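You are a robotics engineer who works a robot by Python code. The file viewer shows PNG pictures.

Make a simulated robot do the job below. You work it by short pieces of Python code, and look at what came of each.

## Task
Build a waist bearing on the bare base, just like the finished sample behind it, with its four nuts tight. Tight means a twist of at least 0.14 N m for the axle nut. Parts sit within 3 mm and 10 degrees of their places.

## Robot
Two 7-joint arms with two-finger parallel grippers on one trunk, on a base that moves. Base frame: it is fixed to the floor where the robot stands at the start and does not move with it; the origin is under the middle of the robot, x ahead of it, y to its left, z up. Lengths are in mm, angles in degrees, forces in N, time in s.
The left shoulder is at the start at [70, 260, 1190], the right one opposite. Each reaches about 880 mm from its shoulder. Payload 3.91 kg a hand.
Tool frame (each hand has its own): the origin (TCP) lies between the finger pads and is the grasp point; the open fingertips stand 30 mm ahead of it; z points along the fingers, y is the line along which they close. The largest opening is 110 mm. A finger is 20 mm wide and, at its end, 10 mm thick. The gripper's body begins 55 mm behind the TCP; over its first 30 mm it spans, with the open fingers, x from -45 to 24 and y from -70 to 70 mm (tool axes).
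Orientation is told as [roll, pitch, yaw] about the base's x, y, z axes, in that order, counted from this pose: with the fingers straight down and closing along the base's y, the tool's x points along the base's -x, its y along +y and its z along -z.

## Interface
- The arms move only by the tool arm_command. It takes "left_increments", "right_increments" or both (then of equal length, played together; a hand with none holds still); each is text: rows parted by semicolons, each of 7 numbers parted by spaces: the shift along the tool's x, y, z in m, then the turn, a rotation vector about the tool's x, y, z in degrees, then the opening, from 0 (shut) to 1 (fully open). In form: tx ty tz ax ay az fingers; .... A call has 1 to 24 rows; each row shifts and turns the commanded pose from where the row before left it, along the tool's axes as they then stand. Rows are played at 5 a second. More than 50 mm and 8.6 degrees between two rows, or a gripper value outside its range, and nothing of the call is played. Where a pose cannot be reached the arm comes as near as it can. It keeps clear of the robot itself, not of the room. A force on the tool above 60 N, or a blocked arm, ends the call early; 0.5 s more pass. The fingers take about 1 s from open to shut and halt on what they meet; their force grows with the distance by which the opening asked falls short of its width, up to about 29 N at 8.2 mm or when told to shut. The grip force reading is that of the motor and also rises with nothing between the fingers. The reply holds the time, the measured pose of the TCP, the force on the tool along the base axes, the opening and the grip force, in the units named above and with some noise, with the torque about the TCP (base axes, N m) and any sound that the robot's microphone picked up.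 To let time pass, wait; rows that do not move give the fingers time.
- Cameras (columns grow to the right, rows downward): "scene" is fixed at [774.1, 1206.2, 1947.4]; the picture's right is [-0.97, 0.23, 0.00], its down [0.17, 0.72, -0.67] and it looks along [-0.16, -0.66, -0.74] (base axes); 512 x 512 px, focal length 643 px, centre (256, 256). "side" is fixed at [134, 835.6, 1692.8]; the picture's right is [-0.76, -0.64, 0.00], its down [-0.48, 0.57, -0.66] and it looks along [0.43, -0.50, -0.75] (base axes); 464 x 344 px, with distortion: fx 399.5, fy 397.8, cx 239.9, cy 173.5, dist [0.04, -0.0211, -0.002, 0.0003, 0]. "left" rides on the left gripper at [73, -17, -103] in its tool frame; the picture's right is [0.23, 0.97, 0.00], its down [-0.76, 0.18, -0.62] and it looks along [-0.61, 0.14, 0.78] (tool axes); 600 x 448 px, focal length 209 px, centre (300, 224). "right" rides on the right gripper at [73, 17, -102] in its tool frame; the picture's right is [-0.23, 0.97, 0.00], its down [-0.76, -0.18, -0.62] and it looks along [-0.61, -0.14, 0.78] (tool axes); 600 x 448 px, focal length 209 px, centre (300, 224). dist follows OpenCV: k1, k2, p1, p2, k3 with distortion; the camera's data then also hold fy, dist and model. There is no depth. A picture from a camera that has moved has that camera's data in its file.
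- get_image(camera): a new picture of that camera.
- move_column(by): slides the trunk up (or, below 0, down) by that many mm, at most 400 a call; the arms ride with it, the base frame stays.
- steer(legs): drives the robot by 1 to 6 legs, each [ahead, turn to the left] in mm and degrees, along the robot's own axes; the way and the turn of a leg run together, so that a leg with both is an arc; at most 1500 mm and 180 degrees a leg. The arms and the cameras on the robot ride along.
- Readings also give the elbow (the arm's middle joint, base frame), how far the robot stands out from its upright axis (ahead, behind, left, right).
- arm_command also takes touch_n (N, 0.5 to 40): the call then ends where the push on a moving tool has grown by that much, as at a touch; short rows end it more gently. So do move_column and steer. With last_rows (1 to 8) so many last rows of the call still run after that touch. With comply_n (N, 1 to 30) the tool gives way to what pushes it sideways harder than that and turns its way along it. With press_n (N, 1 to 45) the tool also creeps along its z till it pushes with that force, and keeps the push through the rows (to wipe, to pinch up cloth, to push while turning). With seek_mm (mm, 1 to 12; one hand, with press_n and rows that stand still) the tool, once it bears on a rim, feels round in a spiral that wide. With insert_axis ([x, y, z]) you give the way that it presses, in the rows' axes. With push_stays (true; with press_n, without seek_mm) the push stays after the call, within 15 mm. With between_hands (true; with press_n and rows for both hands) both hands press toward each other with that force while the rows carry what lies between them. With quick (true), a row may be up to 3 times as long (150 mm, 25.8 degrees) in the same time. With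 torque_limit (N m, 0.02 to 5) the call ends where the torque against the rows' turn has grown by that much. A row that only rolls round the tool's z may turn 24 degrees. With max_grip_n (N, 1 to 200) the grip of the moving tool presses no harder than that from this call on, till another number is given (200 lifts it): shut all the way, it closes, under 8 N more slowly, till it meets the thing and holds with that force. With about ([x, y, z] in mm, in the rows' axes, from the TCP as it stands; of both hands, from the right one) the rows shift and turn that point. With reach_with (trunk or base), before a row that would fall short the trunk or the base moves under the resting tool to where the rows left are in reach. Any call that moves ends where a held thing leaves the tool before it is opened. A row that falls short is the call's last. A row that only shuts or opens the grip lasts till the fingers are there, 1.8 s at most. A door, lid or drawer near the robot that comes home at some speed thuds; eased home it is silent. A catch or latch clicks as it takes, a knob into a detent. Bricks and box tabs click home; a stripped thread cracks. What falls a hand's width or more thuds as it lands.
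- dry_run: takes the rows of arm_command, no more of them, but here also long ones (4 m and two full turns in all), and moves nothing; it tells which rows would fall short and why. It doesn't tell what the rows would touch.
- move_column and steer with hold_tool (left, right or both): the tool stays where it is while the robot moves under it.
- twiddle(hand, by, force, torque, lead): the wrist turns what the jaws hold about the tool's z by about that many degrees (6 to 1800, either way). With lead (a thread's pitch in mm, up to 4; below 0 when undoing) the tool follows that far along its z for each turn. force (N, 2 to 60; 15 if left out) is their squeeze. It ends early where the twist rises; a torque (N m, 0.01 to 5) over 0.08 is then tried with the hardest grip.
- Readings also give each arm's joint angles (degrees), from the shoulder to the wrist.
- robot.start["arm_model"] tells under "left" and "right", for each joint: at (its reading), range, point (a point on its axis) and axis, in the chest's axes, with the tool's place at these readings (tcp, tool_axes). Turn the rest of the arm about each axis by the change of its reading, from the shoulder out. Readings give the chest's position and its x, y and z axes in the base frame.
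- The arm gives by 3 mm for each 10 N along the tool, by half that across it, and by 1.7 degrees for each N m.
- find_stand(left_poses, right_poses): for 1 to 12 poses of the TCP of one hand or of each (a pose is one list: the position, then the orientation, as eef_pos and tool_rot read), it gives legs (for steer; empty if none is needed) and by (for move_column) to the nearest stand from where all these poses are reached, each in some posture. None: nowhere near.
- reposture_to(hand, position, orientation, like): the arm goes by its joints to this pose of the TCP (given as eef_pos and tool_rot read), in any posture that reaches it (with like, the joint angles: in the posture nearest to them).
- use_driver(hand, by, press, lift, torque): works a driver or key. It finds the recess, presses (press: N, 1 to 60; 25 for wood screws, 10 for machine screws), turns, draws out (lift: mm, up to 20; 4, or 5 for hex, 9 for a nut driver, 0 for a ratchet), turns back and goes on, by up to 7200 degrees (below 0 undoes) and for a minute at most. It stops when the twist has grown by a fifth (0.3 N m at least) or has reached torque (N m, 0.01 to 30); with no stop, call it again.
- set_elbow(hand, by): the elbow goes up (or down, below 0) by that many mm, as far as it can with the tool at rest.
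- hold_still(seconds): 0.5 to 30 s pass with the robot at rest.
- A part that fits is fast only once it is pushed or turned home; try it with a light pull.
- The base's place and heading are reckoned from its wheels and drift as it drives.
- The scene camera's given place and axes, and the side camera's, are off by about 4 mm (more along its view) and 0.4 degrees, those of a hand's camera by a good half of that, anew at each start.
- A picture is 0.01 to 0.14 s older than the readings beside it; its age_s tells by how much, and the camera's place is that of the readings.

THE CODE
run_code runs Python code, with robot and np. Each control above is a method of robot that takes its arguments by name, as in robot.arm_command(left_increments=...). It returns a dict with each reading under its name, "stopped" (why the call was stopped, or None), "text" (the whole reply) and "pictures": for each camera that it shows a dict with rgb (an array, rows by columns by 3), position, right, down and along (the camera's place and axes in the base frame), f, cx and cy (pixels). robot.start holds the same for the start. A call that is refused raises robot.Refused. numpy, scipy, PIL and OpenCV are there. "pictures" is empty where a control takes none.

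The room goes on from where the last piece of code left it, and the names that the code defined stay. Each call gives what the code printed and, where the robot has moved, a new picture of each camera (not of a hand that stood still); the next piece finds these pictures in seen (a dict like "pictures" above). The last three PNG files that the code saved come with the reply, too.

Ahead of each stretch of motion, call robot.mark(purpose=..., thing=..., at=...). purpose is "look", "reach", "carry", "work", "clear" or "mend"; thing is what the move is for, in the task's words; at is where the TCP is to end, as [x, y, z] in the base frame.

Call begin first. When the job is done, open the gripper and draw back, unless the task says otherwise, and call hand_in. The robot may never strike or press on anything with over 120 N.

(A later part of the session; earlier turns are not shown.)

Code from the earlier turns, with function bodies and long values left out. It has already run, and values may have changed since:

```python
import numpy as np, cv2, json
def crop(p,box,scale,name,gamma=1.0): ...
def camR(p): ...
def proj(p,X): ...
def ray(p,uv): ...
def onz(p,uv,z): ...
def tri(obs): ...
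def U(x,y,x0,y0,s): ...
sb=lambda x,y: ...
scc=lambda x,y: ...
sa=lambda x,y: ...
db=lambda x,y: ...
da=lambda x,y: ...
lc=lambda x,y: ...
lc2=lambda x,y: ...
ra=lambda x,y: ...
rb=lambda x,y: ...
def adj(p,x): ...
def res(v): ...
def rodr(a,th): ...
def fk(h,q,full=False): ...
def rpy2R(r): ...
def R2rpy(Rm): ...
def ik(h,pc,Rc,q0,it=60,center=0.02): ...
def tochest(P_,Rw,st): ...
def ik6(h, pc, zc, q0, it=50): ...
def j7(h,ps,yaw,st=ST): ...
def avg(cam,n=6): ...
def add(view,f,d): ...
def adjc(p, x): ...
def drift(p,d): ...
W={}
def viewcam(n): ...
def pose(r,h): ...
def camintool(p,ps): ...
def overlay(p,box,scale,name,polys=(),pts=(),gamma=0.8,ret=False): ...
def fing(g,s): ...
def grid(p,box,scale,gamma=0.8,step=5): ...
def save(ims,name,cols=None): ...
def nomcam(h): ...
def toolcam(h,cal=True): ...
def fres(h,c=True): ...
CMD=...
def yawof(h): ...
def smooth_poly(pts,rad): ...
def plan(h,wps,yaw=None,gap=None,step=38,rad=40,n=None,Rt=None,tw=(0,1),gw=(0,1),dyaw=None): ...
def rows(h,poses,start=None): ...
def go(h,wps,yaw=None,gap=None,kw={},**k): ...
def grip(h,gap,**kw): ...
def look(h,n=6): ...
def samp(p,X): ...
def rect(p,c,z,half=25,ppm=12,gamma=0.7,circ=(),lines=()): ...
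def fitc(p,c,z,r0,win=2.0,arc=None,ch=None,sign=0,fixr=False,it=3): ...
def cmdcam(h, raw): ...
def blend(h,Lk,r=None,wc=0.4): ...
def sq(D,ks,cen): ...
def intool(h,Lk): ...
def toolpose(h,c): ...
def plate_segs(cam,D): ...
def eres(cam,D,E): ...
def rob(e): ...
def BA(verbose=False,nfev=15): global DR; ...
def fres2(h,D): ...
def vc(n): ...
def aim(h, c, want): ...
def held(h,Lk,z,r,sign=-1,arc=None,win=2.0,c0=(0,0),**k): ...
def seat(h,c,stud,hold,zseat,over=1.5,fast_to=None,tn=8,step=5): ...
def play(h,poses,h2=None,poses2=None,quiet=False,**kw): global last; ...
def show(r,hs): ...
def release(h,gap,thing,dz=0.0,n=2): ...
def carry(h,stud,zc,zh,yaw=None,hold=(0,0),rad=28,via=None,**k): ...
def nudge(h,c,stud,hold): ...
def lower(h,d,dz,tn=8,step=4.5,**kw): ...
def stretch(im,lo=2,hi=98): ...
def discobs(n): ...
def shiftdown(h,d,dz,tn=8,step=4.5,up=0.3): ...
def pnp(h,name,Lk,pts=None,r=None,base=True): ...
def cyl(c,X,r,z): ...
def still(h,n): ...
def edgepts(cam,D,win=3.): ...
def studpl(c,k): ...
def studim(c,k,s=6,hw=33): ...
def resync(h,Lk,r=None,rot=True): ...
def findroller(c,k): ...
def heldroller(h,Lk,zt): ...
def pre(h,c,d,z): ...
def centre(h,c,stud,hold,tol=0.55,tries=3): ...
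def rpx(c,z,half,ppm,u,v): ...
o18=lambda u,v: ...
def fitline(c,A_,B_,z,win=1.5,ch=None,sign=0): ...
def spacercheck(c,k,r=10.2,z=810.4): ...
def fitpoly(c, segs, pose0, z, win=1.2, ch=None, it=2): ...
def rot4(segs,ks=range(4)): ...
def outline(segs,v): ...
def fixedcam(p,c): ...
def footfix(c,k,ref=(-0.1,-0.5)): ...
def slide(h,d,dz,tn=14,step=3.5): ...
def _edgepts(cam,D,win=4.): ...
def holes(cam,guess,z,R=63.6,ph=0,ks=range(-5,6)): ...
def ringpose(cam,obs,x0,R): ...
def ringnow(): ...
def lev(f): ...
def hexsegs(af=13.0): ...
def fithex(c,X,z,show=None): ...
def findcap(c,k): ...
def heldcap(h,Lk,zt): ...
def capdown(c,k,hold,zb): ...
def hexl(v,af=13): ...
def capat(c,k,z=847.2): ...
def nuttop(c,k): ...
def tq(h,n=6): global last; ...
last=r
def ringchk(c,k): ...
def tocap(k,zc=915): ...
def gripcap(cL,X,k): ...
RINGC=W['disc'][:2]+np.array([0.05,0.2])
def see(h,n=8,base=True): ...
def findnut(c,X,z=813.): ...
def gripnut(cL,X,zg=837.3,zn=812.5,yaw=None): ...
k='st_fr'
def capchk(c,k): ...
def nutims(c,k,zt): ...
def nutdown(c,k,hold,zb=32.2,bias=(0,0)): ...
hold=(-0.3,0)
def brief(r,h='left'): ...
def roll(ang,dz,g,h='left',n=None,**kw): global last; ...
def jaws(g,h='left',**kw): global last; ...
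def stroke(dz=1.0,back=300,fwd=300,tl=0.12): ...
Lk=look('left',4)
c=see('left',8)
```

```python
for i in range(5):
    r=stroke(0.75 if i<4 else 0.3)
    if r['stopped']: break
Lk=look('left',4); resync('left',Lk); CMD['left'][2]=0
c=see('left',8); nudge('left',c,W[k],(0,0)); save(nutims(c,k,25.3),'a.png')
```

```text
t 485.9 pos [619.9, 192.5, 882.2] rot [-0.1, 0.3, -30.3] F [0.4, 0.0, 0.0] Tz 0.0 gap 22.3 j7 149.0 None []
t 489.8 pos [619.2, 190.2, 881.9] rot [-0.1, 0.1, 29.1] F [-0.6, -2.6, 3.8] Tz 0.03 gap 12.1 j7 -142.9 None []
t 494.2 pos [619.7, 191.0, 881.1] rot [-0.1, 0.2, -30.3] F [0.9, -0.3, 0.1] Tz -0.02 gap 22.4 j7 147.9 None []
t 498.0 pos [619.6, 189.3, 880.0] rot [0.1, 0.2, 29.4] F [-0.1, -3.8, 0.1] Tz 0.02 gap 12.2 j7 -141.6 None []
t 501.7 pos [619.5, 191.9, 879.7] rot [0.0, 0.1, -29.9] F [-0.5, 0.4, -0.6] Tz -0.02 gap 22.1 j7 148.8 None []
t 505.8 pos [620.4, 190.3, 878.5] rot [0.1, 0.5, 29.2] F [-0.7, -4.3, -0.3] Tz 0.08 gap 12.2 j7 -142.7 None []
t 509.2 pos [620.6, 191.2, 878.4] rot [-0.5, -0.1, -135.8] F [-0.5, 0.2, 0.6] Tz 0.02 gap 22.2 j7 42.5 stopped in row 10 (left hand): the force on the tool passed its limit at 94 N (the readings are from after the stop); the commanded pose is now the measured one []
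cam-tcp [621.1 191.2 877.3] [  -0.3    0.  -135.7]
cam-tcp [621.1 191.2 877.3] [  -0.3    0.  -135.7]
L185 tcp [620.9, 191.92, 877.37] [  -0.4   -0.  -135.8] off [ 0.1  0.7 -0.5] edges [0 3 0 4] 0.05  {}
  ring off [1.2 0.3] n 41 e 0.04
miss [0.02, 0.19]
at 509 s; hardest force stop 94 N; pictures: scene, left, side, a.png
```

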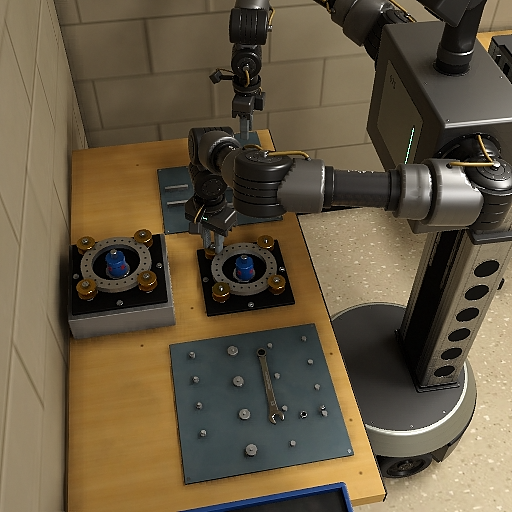

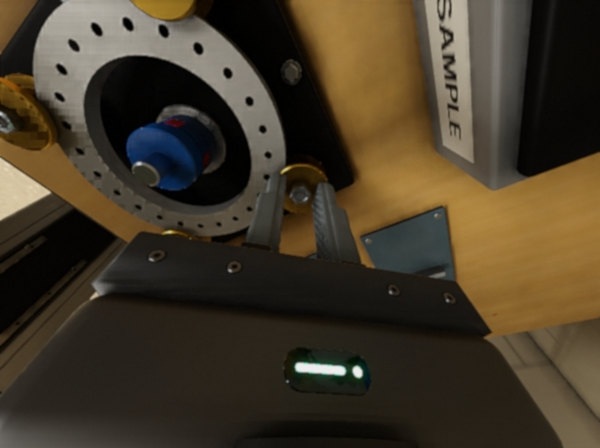

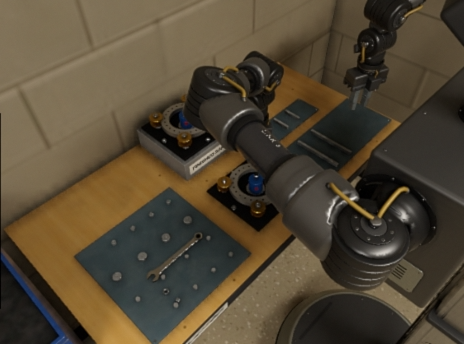

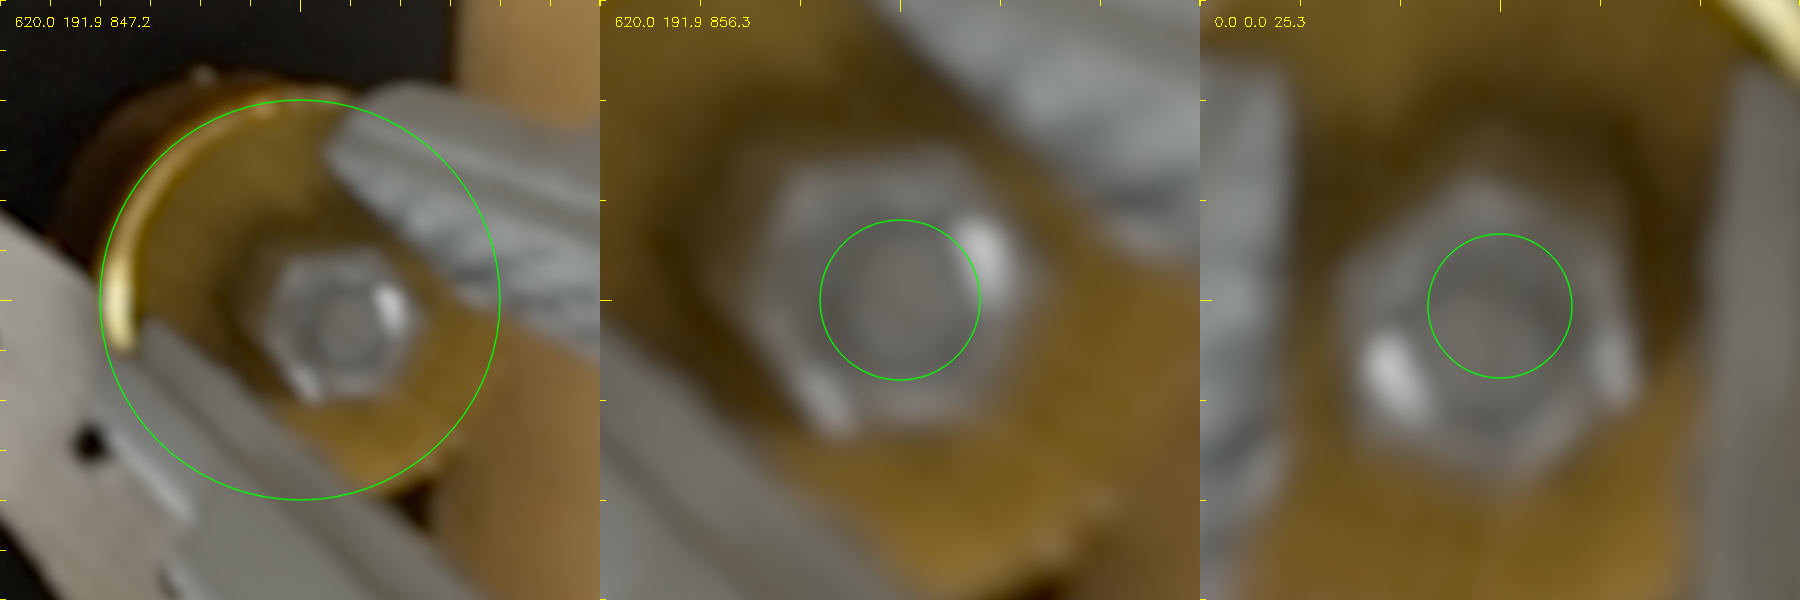

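```python
print(last['text'][-700:])
nuttop(c,k)
ps=fixedcam(avg('scene',10),'scene')
ims=[rect(ps,[840,242],915,130,3,0.7,circ=[(W[s_],20) for s_ in ['S_nl','S_nr','S_fl','S_fr']]),rect(c,W['disc'],842.6,130,3,0.6,circ=[(RINGC,74.8)]+[(W[s_],20) for s_ in ['st_nl','st_nr','st_fl','st_fr']])]
save(ims,'a.png')
```

```text
orque: [-0.02, -0.05, 0.02]
right_finger_gap: 29.5
right_gripper_force: 0.0
right_joint angles: [112.9, 50.6, -118.5, 133.6, -72.9, 2.8, 12.2]
right_elbow: [374.8, -310.8, 1292.2]
left joints allow a turn about the tool's z of: [230.0, -130.0]
trunk travel left (down, up): [-715.0, 225.0]
robot x, y, heading: [101.0, 248.3, -4.9]
stands out: [580.0, 284.0, 323.0, 612.0]
chest position: [101.8, 247.9, 1203.4]
chest axes: [[0.9965, -0.0838, -0.0001], [0.0838, 0.9965, 0.0002], [0.0001, -0.0002, 1.0]]
stops so far: 1, the hardest at 94 N
stopped in row 10 (left hand): the force on the tool passed its limit at 94 N (the readings are from after the stop); the commanded pose is now the measured one
nut top z 855.52 side [ 0.1 -0.1] angle 8.3
at 509 s; pictures: a.png
```

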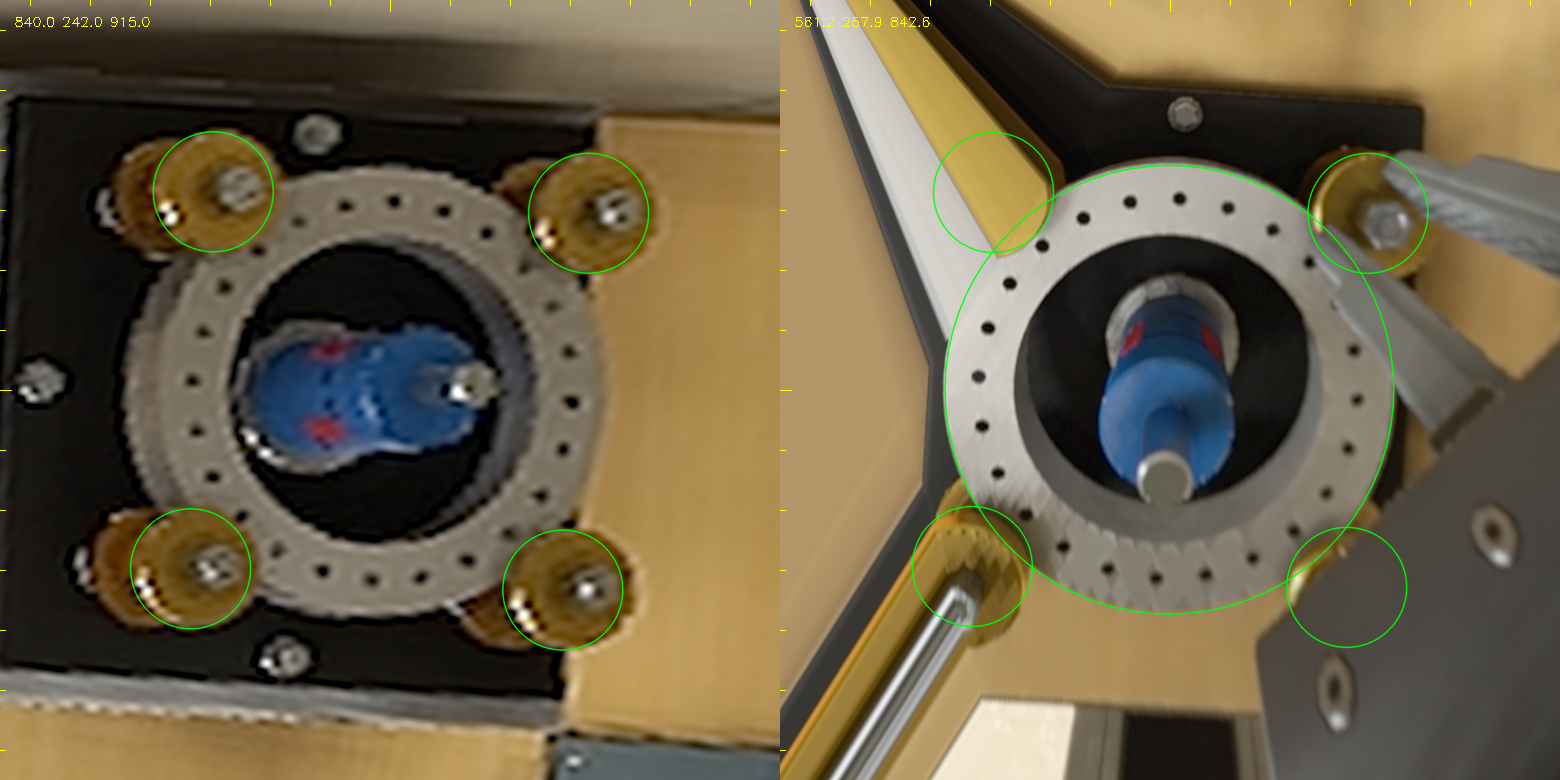

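```python
robot.mark(purpose='mend',thing='axle nut',at=[W[k][0],W[k][1],880.3])
r=roll(5.6,-2.8,22,n=2)
c=see('left',8); nudge('left',c,W[k],(0,0)); nuttop(c,k)
```

```text
t 510.1 pos [620.8, 192.5, 880.6] rot [-0.2, -0.2, -141.2] F [-1.2, 1.1, 0.5] Tz -0.05 gap 22.2 j7 37.5 None []
cam-tcp [620.  192.5 880. ] [  -0.5    0.  -141.1]
L186 tcp [620.56, 191.46, 879.61] [  -0.3   -0.1 -139. ] off [-0.3  0.3  1.8] edges [0 0 0 3] 0.07  {}
  ring off [-1.8 -2.9] n 45 e 0.04
miss [-0.51, 0.43]
nut top z 855.57 side [ 0.4 -0.3] angle 9.5
at 510 s; pictures: scene, left, side
```

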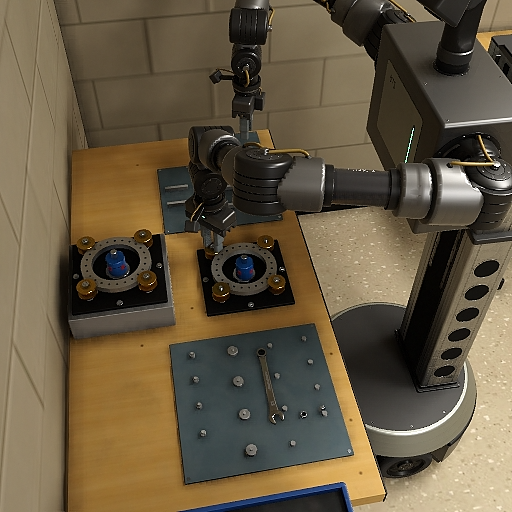

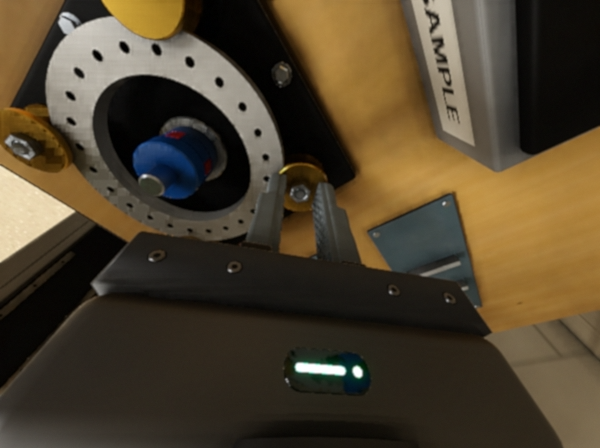

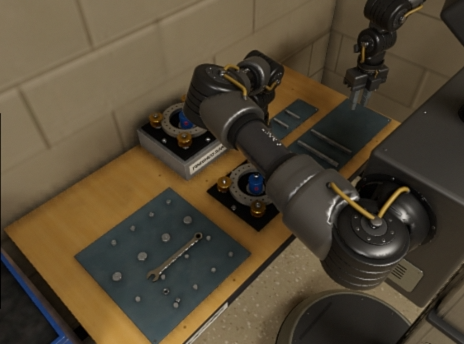

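```python
robot.mark(purpose='work',thing='axle nut',at=[W[k][0],W[k][1],880])
brief(jaws(0)); r=roll(180,0.4,0,n=15,torque_limit=0.13)
```

```text
t 510.7 pos [621.1, 192.3, 880.6] rot [-0.2, -0.1, -141.2] F [0.6, 0.2, 0.1] Tz -0.01 gap 12.3 j7 37.5 None []
t 512.3 pos [620.5, 190.8, 879.7] rot [-0.3, 0.0, -174.7] F [-0.4, 0.6, 0.3] Tz -0.06 gap 12.2 j7 6.6 stopped in row 4 (left hand): the torque grew by the amount asked; the commanded pose is now the measured one []
at 512 s; pictures: scene, left, side
```

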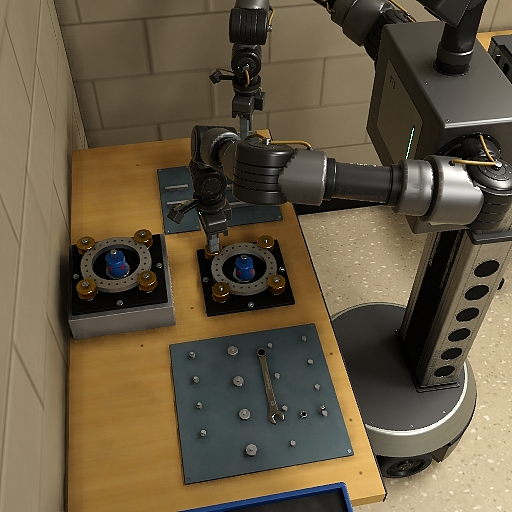

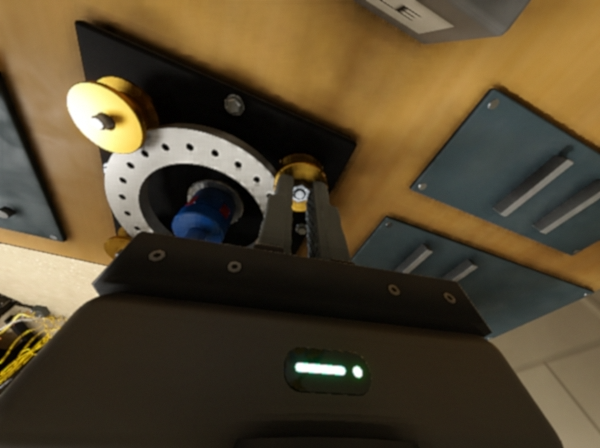

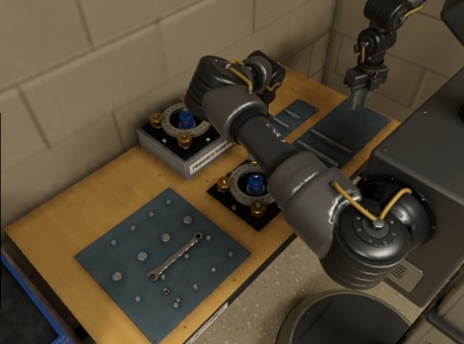

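```python
def tighten(maxn=7,step=18,g0=12.3):
    for i in range(maxn):
        r=roll(step,0,0,n=6,torque_limit=0.35)
        if r['left_finger_gap']>g0+0.7 or r['left_joint angles'][6]<-145 or r['stopped']: break
    return r
r=tighten()
```

```text
t 513.8 pos [620.6, 190.6, 879.7] rot [-0.2, -0.1, 167.9] F [-1.7, -1.8, 1.4] Tz 0.13 gap 12.3 j7 -9.4 None []
t 515.3 pos [620.5, 190.4, 879.6] rot [0.0, -0.2, 149.9] F [-1.2, -1.0, 0.8] Tz 0.13 gap 12.2 j7 -25.7 None []
t 516.8 pos [621.4, 191.3, 879.9] rot [-0.2, -0.3, 132.2] F [-1.9, -2.5, 0.1] Tz 0.25 gap 12.7 j7 -41.6 None []
t 518.5 pos [620.9, 191.8, 879.8] rot [0.0, -0.2, 113.6] F [-1.9, -3.0, 0.3] Tz 0.19 gap 13.3 j7 -59.8 None []
at 518 s; pictures: scene, left, side
```

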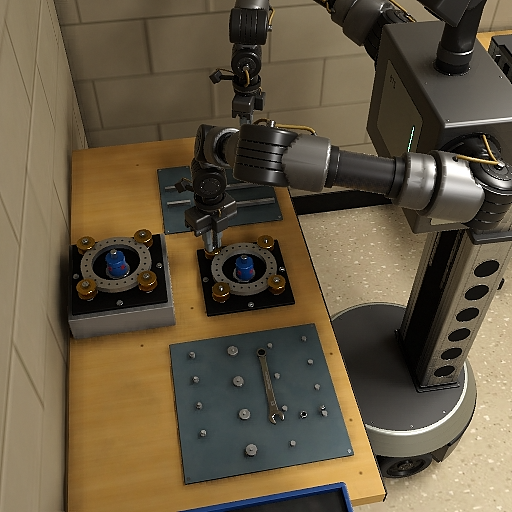

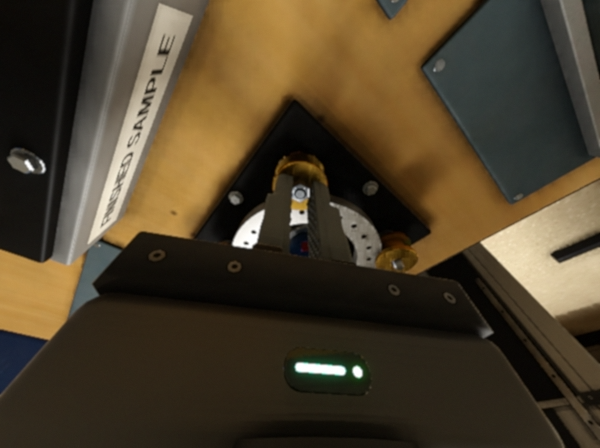

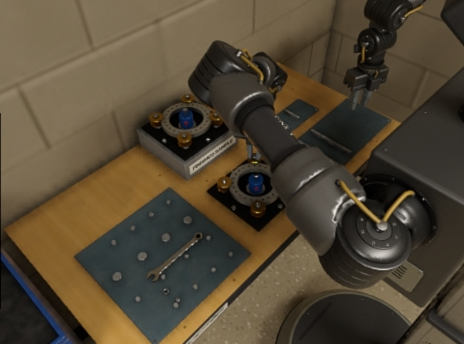

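```python
Lk=look('left',4); resync('left',Lk); CMD['left'][2]=0
p=release('left',26,'axle nut',dz=0.5)
n2=np.array([529.2,634.7,812.5])
robot.mark(purpose='reach',thing='axle nut',at=[n2[0],n2[1],837.5])
tL=np.array([n2[0]-1,n2[1]+0.5,866.])
PL=plan('left',[[p[0],p[1],925],[(p[0]*3+tL[0])/4,(p[1]*3+tL[1])/4,930],[tL[0],tL[1],905],tL],yaw=-123.3,gap=26,rad=22,tw=(0.1,0.92)); print(len(PL),robot.dry_run(left_increments=rows('left',PL[:24]))['text'][:100])
play('left',PL)
cL=see('left',12,base=False)
X,v,im=findnut(cL,n2,812.5); save([im,rect(cL,[490,634],815,25,12,0.6)],'a.png')
```

```text
cam-tcp [620.5 189.6 879.8] [ -0.2  -0.2 113.6]
19 every row is in reach
left t 523.5 pos [528.4, 635.8, 866.5] rot [0.1, -0.1, -123.6] cmd [528.2 635.2 866. ] F [-0.9, 0.1, 0.6] T [-0.02, -0.02, 0.0] gap 26.4 0.1 q [104, 64, -126, 121, -66, -6, 26]
['stops so far: 1, the hardest at 94 N']
cam-tcp [528.6 636.5 865.6] [   0.    -0.  -123.5]
L187 tcp [528.37, 635.77, 866.04] [   0.    -0.  -123.5] off [0.2 0.6 0. ] edges [0 0 0 0] 0.00  {}
hole [529.6 633.8 812.5] 4.1 hex [529.7 634.   26.5   0.1] 0.08 tool [-0.7  2.1 53.5] [-0.9  2.  53.5]
at 524 s; pictures: scene, left, side, a.png
```

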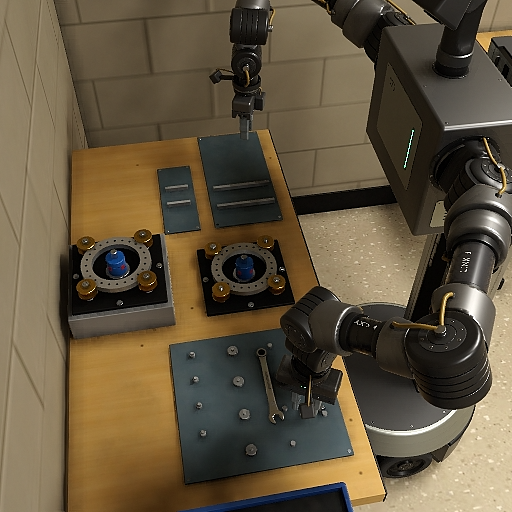

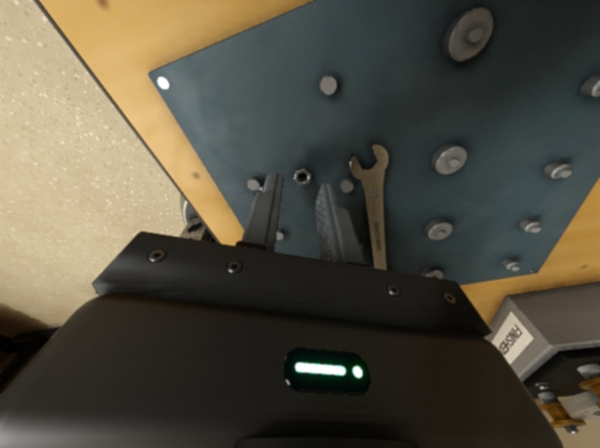

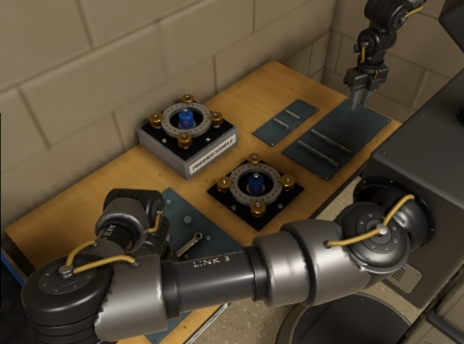

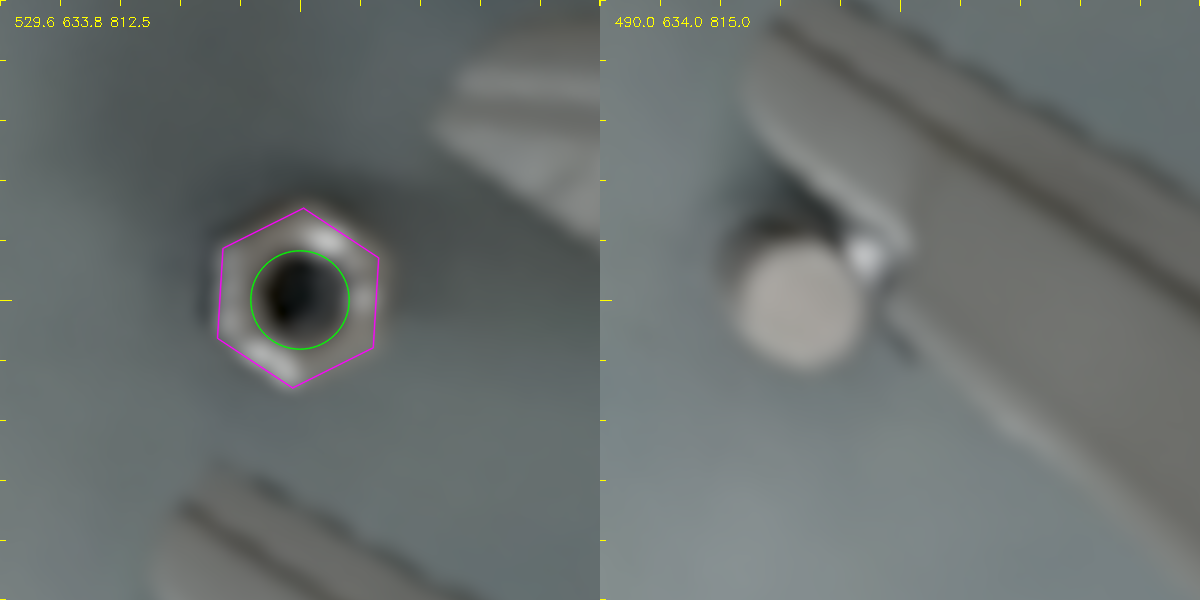

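```python
cL,ims,zt=gripnut(cL,X); save(ims+[rect(cL,[490,634],815,25,12,0.6)],'a.png')
```

```text
left t 525.3 pos [532.0, 633.3, 839.0] rot [0.0, -0.1, -123.6] cmd [529.5 633.4 837.3] F [-0.4, 1.1, -0.8] T [-0.02, -0.02, 0.01] gap 22.3 0.1 q [100, 63, -126, 119, -64, -9, 24]
['stops so far: 1, the hardest at 94 N']
cam-tcp [531.3 635.1 837.3] [  -0.1   -0.  -123.5]
L188 tcp [530.81, 633.89, 837.8] [  -0.    -0.  -123.4] off [1.3 0.5 0.5] edges [0 0 0 0] 0.00  {}
hole [530.1 633.8 812.5] 3.8 hex [529.9 634.3  26.1   0.2] 0.06 tool [-0.1 -1.  25.3] [-0.4 -0.5 25.3]
left t 526.1 pos [530.2, 635.2, 838.8] rot [0.0, -0.1, -123.6] cmd [528.7 633.9 837.3] F [-0.4, 0.2, 0.4] T [-0.01, -0.01, 0.0] gap 12.0 29.6 q [100, 63, -126, 119, -64, -9, 24]
['stops so far: 1, the hardest at 94 N']
cam-tcp [528.8 634.8 837.5] [  -0.1   -0.1 -123.5]
L189 tcp [529.2, 634.58, 837.79] [  -0.    -0.1 -123.4] off [0.5 0.6 0.5] edges [0 0 0 0] 0.00  {}
zt 25.29 in hand [-0.3 -0.8 25.3] 4.3 0.17
at 526 s; pictures: scene, left, side, a.png
```

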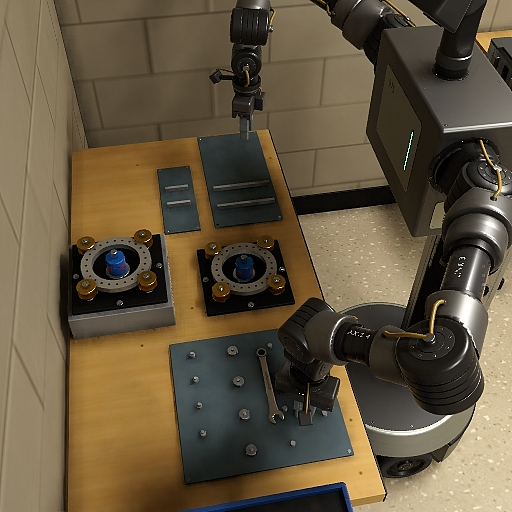

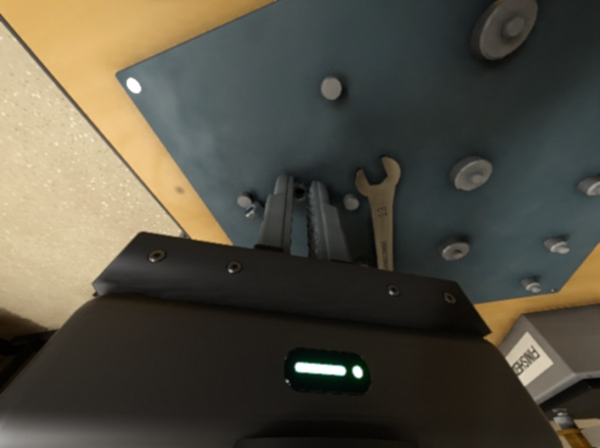

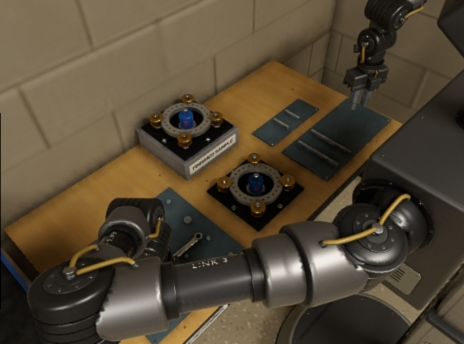

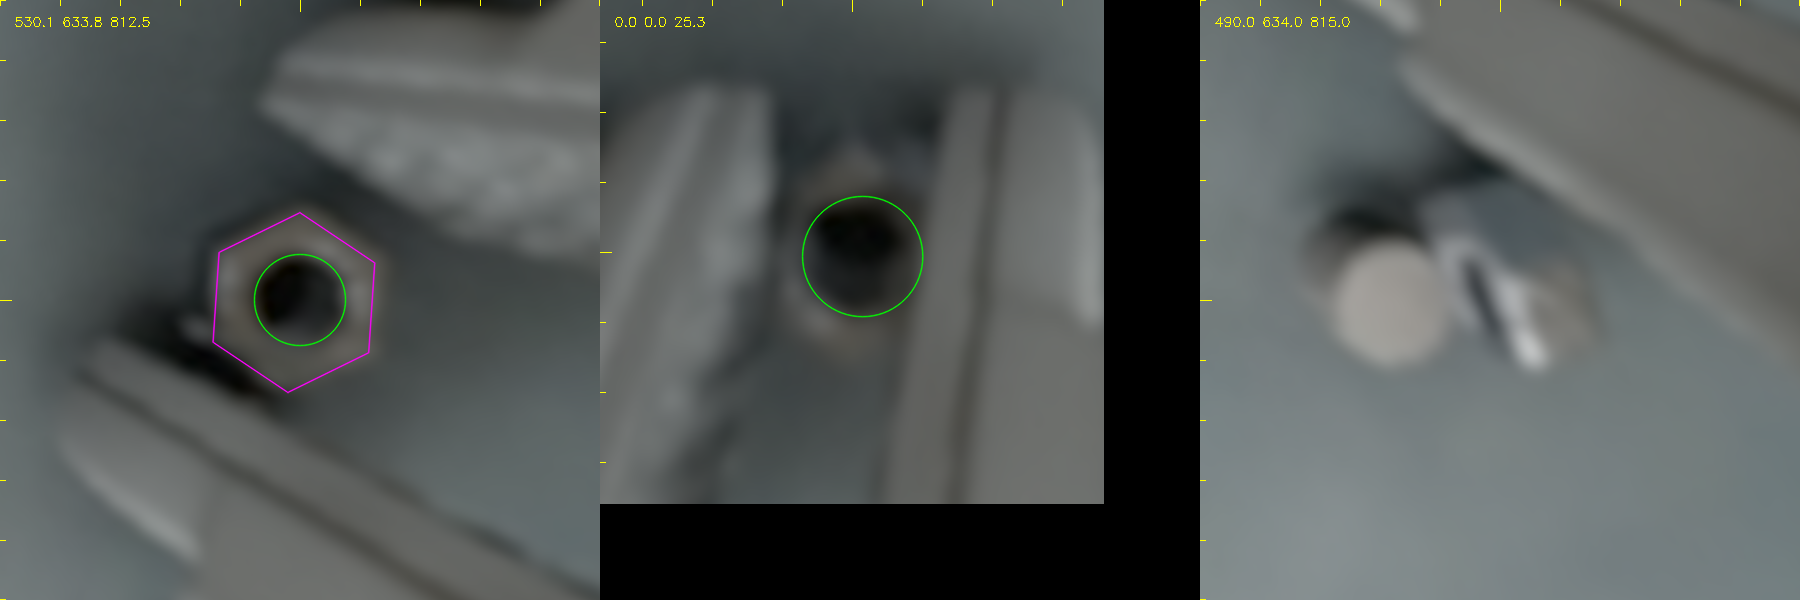

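```python
hold=(0.0,0.0); k='st_nr'
PL=carry('left',W[k]+[-0.2,0.8,0],912,898,yaw=-57,hold=hold,rad=22)
print(robot.dry_run(left_increments=rows('left',PL[:24]))['text'][:300],len(PL))
robot.mark(purpose='carry',thing='axle nut',at=[W[k][0],W[k][1],885.5])
r=play('left',PL)
c=see('left'); d=nudge('left',c,W[k],hold)
capchk(c,k); save(nutims(c,k,25.3),'a.png')
```

```text
every row is in reach 15
left t 529.6 pos [495.5, 199.4, 898.9] rot [0.1, 0.2, -57.1] cmd [495.1 199.8 898. ] F [-0.5, 1.2, -0.4] T [-0.01, -0.01, 0.0] gap 12.0 29.1 q [99, -5, -108, 108, -70, 3, 150]
['stops so far: 1, the hardest at 94 N']
cam-tcp [494.5 200.1 896.6] [  0.1   0.2 -57. ]
L190 tcp [495.61, 200.72, 897.87] [  0.1   0.2 -57.1] off [ 0.5  1.  -0.1] edges [ 0 17 25  3] 0.09  {}
  ring off [0.5 0.7] n 38 e 0.06
miss [0.11, -1.23]
cap near edge [0.5 0.3] 0.12
at 530 s; pictures: scene, left, side, a.png
```

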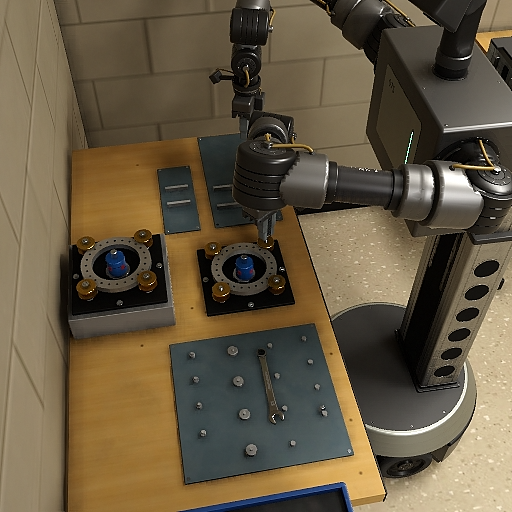

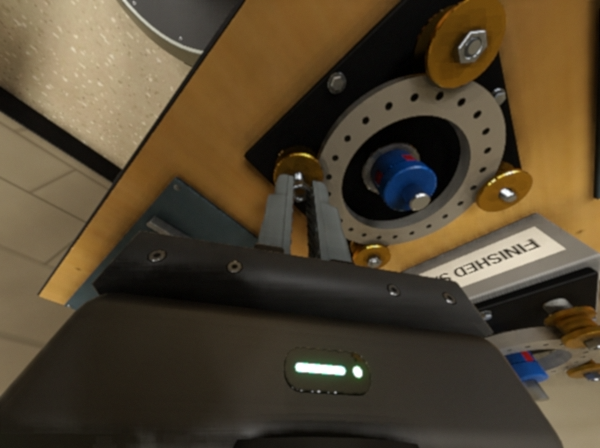

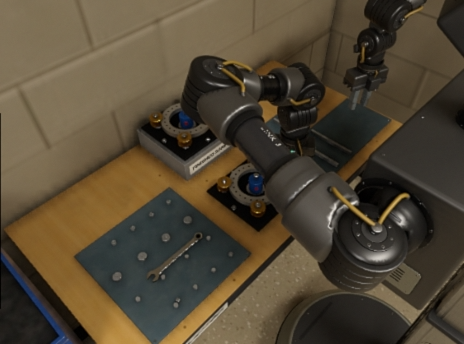

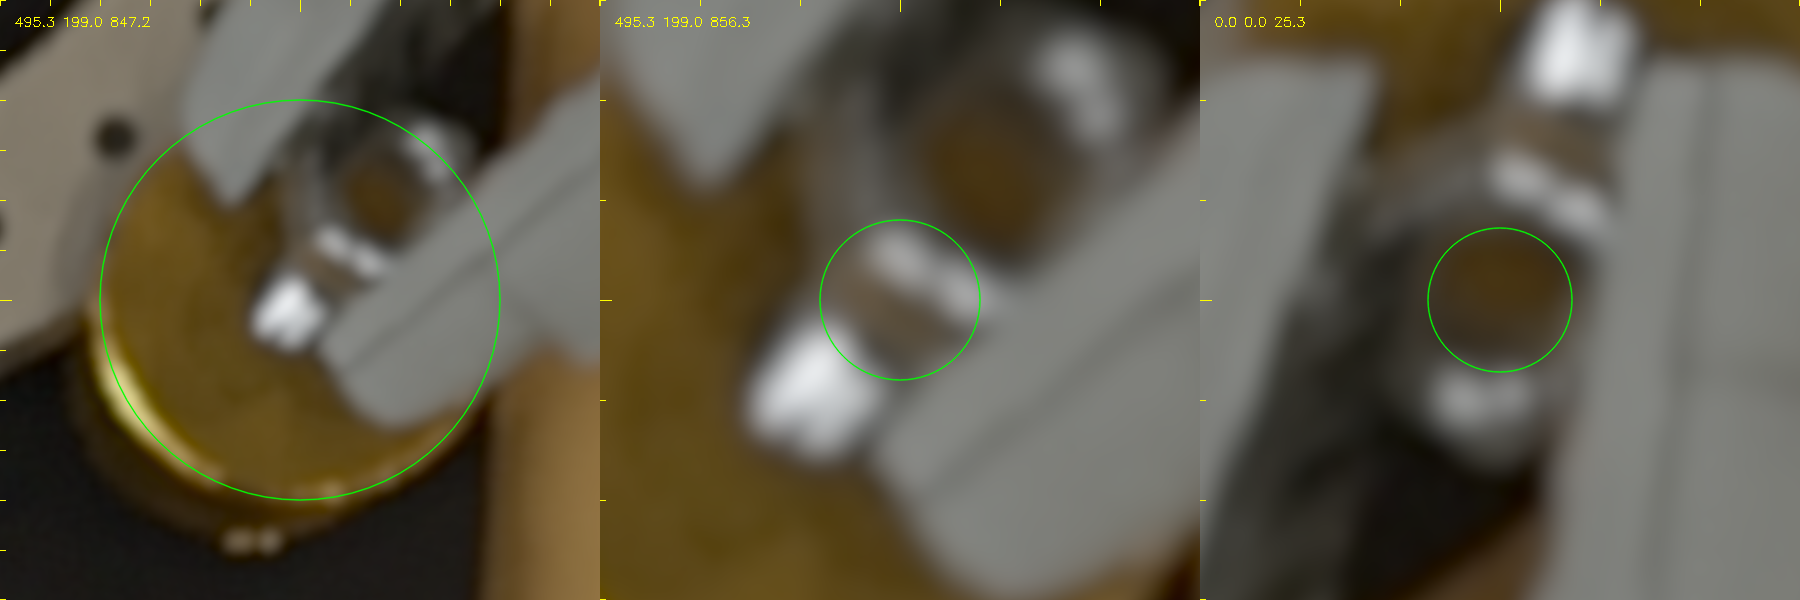

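```python
hold=(-0.3,0)
c=nutdown(c,k,hold,32.0,bias=(0.1,0.0)); capchk(c,k); save(nutims(c,k,25.3),'a.png')
```

```text
miss [0.05, -0.97]
cam-tcp [493.8 200.5 889.7] [  0.3   0.1 -57.2]
L191 tcp [495.03, 200.26, 890.59] [  0.2   0.1 -57.1] off [-0.2  1.5  0.7] edges [ 0 17 25  0] 0.07  {}
  ring off [0.4 0.7] n 38 e 0.10
miss [0.53, -0.52]
left t 532.1 pos [496.5, 199.3, 885.2] rot [0.1, 0.0, -57.2] cmd [495.6 198.4 885.2] F [-0.8, -1.8, 0.7] T [-0.05, 0.06, -0.02] gap 12.0 29.0 q [97, -5, -108, 108, -70, 1, 149]
['stops so far: 1, the hardest at 94 N', "stopped in row 6 (left hand): the force on the tool changed by as much as was asked; the commanded pose now lies on the row's line, as far along as the tool got"]
cam-tcp [493.9 198.4 887.2] [  0.2   0.  -57.2]
L192 tcp [495.49, 199.4, 886.1] [  0.1   0.1 -57.2] off [-0.1  1.   0.9] edges [ 0 16 24  3] 0.07  {}
  ring off [0.5 0.7] n 38 e 0.05
miss [0.03, 0.29]
cap near edge [0.3 0.4] 0.16
at 532 s; pictures: scene, left, side, a.png
```

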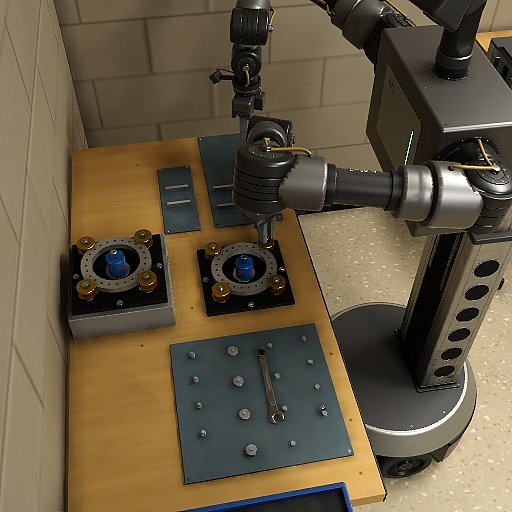

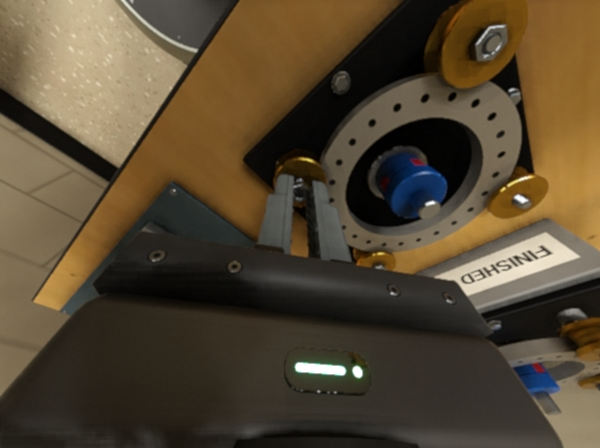

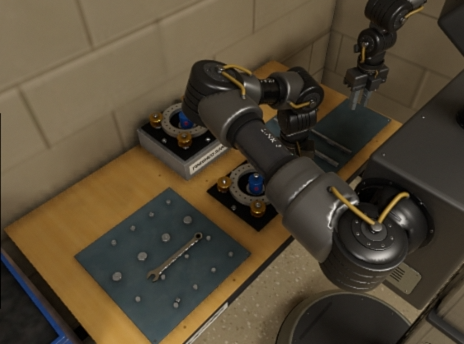

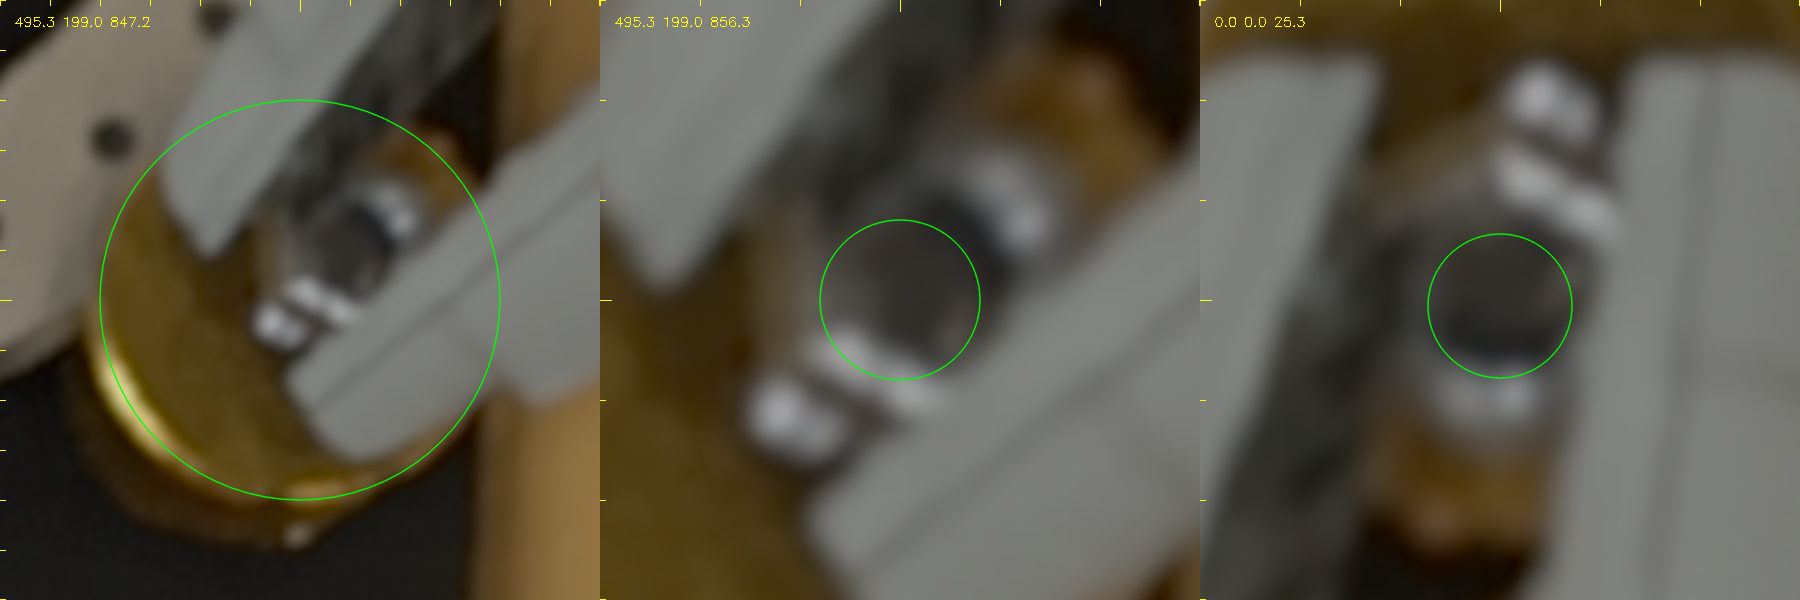

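```python
def back(ang=300,g=25,lift=3.5,n=16):
    global last
    w=np.ones(n); w[0]=w[-1]=0.55; w/=w.sum(); dz=np.zeros(n); dz[:2]=-lift/2; dz[-2:]=lift/2
    last=robot.arm_command(left_increments=';'.join('0 0 %.6f 0 0 %.4f %.4f'%(dz[i]/1000,-ang*w[i],g/110) for i in range(n))); brief(last); return last
def stroke(dz=0.8,ang=300,tl=0.12,n=15):
    jaws(25); r=back(ang)
    if r['stopped']: return r
    jaws(0); return roll(ang,dz,0,n=n,torque_limit=tl)
robot.mark(purpose='work',thing='axle nut',at=[W[k][0],W[k][1],880.5])
r=roll(300,1.5,0,n=15,torque_limit=0.12)
for i in range(2):
    if r['stopped']: break
    r=stroke(0.9)
Lk=look('left',4); resync('left',Lk); CMD['left'][2]=0
c=see('left',8); nudge('left',c,W[k],(0,0)); save(nutims(c,k,25.3),'a.png')
```

```text
t 535.6 pos [495.0, 198.3, 885.9] rot [-0.1, 0.0, 2.6] F [-0.9, -1.8, 0.3] Tz 0.0 gap 12.0 j7 -146.5 None []
t 540.1 pos [495.1, 198.2, 884.2] rot [0.3, 0.1, -57.0] F [-0.2, 0.0, -0.9] Tz 0.03 gap 25.1 j7 148.7 None []
t 544.3 pos [494.9, 197.3, 883.7] rot [-0.1, 0.1, 2.7] F [-1.0, -4.5, 0.5] Tz 0.0 gap 12.1 j7 -146.8 None []
t 549.2 pos [497.5, 199.1, 882.9] rot [0.0, 0.2, -57.1] F [-0.5, -0.3, 0.5] Tz 0.02 gap 25.2 j7 149.1 None []
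t 553.4 pos [495.3, 198.2, 881.6] rot [0.0, -0.1, 2.7] F [1.1, -3.3, 0.2] Tz 0.0 gap 12.2 j7 -145.6 None []
cam-tcp [494.8 198.4 880.1] [ 0.1 -0.   2.7]
cam-tcp [494.8 198.4 880.1] [ 0.1 -0.   2.7]
L193 tcp [495.6, 198.53, 881.24] [ 0.1 -0.1  2.6] off [0.5 0.2 0.4] edges [ 0  4 32  0] 0.06  {}
  ring off [ 0.5 -0.3] n 7 e 0.03
miss [-0.25, 0.42]
at 553 s; pictures: scene, left, side, a.png
```

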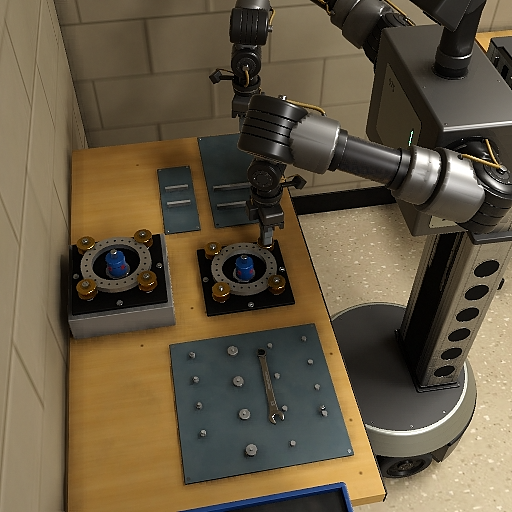

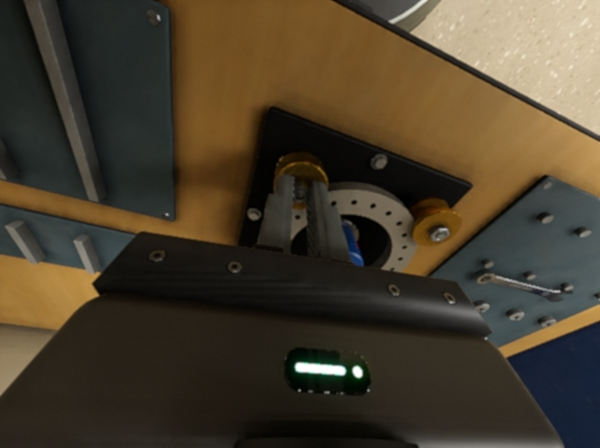

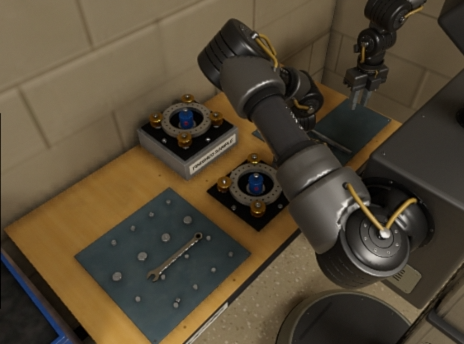

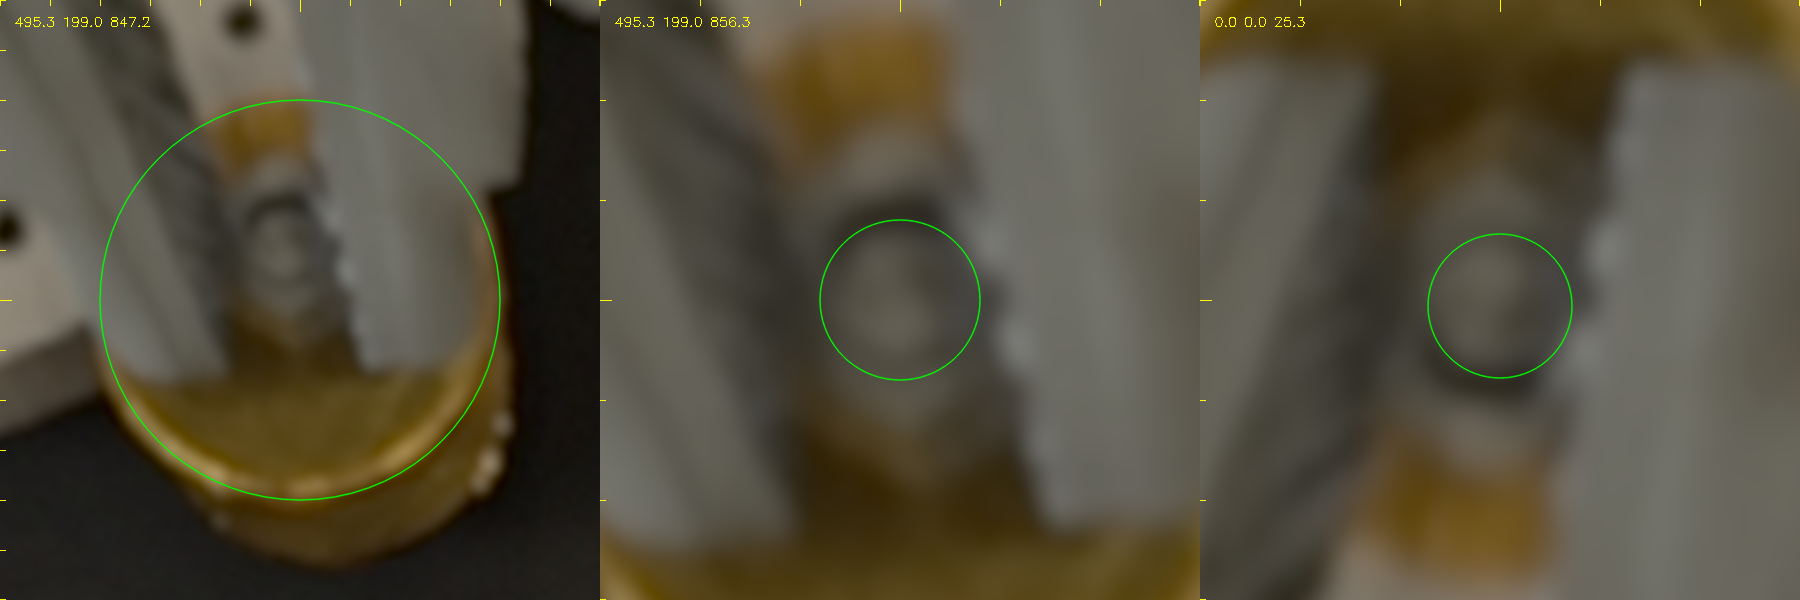

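```python
for i in range(3):
    r=stroke(0.4)
    if r['stopped']: break
Lk=look('left',4); resync('left',Lk); CMD['left'][2]=0
c=see('left',8); nudge('left',c,W[k],(0,0)); save(nutims(c,k,25.3),'a.png')
```

```text
t 558.1 pos [494.4, 198.4, 882.9] rot [0.4, 0.1, -56.9] F [-0.1, -0.8, 0.4] Tz 0.01 gap 25.0 j7 149.1 None []
t 562.4 pos [494.4, 198.2, 879.9] rot [0.0, 0.0, 2.9] F [-1.3, -3.5, -0.3] Tz -0.01 gap 12.2 j7 -145.9 None []
t 566.9 pos [494.5, 199.3, 881.5] rot [0.1, -0.1, -56.9] F [0.1, 0.1, -0.3] Tz 0.0 gap 25.3 j7 148.8 None []
t 571.2 pos [493.0, 197.1, 879.6] rot [-0.2, 0.3, 2.5] F [-1.5, -0.2, 0.7] Tz 0.0 gap 12.4 j7 -146.7 None []
t 575.4 pos [494.4, 198.8, 881.7] rot [0.1, 0.2, -57.0] F [-1.1, -0.1, -0.5] Tz 0.0 gap 25.2 j7 148.5 None []
t 579.7 pos [495.3, 197.9, 880.3] rot [-0.2, 0.0, 2.8] F [-0.1, -3.0, 0.6] Tz 0.08 gap 12.0 j7 -146.5 None []
cam-tcp [493.8 198.3 880. ] [-0.2  0.   2.7]
cam-tcp [493.8 198.3 880. ] [-0.2  0.   2.7]
L194 tcp [495.09, 198.76, 880.95] [-0.1 -0.   2.7] off [0.5 0.7 0.8] edges [ 0  4 32  0] 0.07  {}
  ring off [0.6 0.5] n 7 e 0.06
miss [0.26, 0.19]
at 580 s; pictures: scene, side, a.png
```

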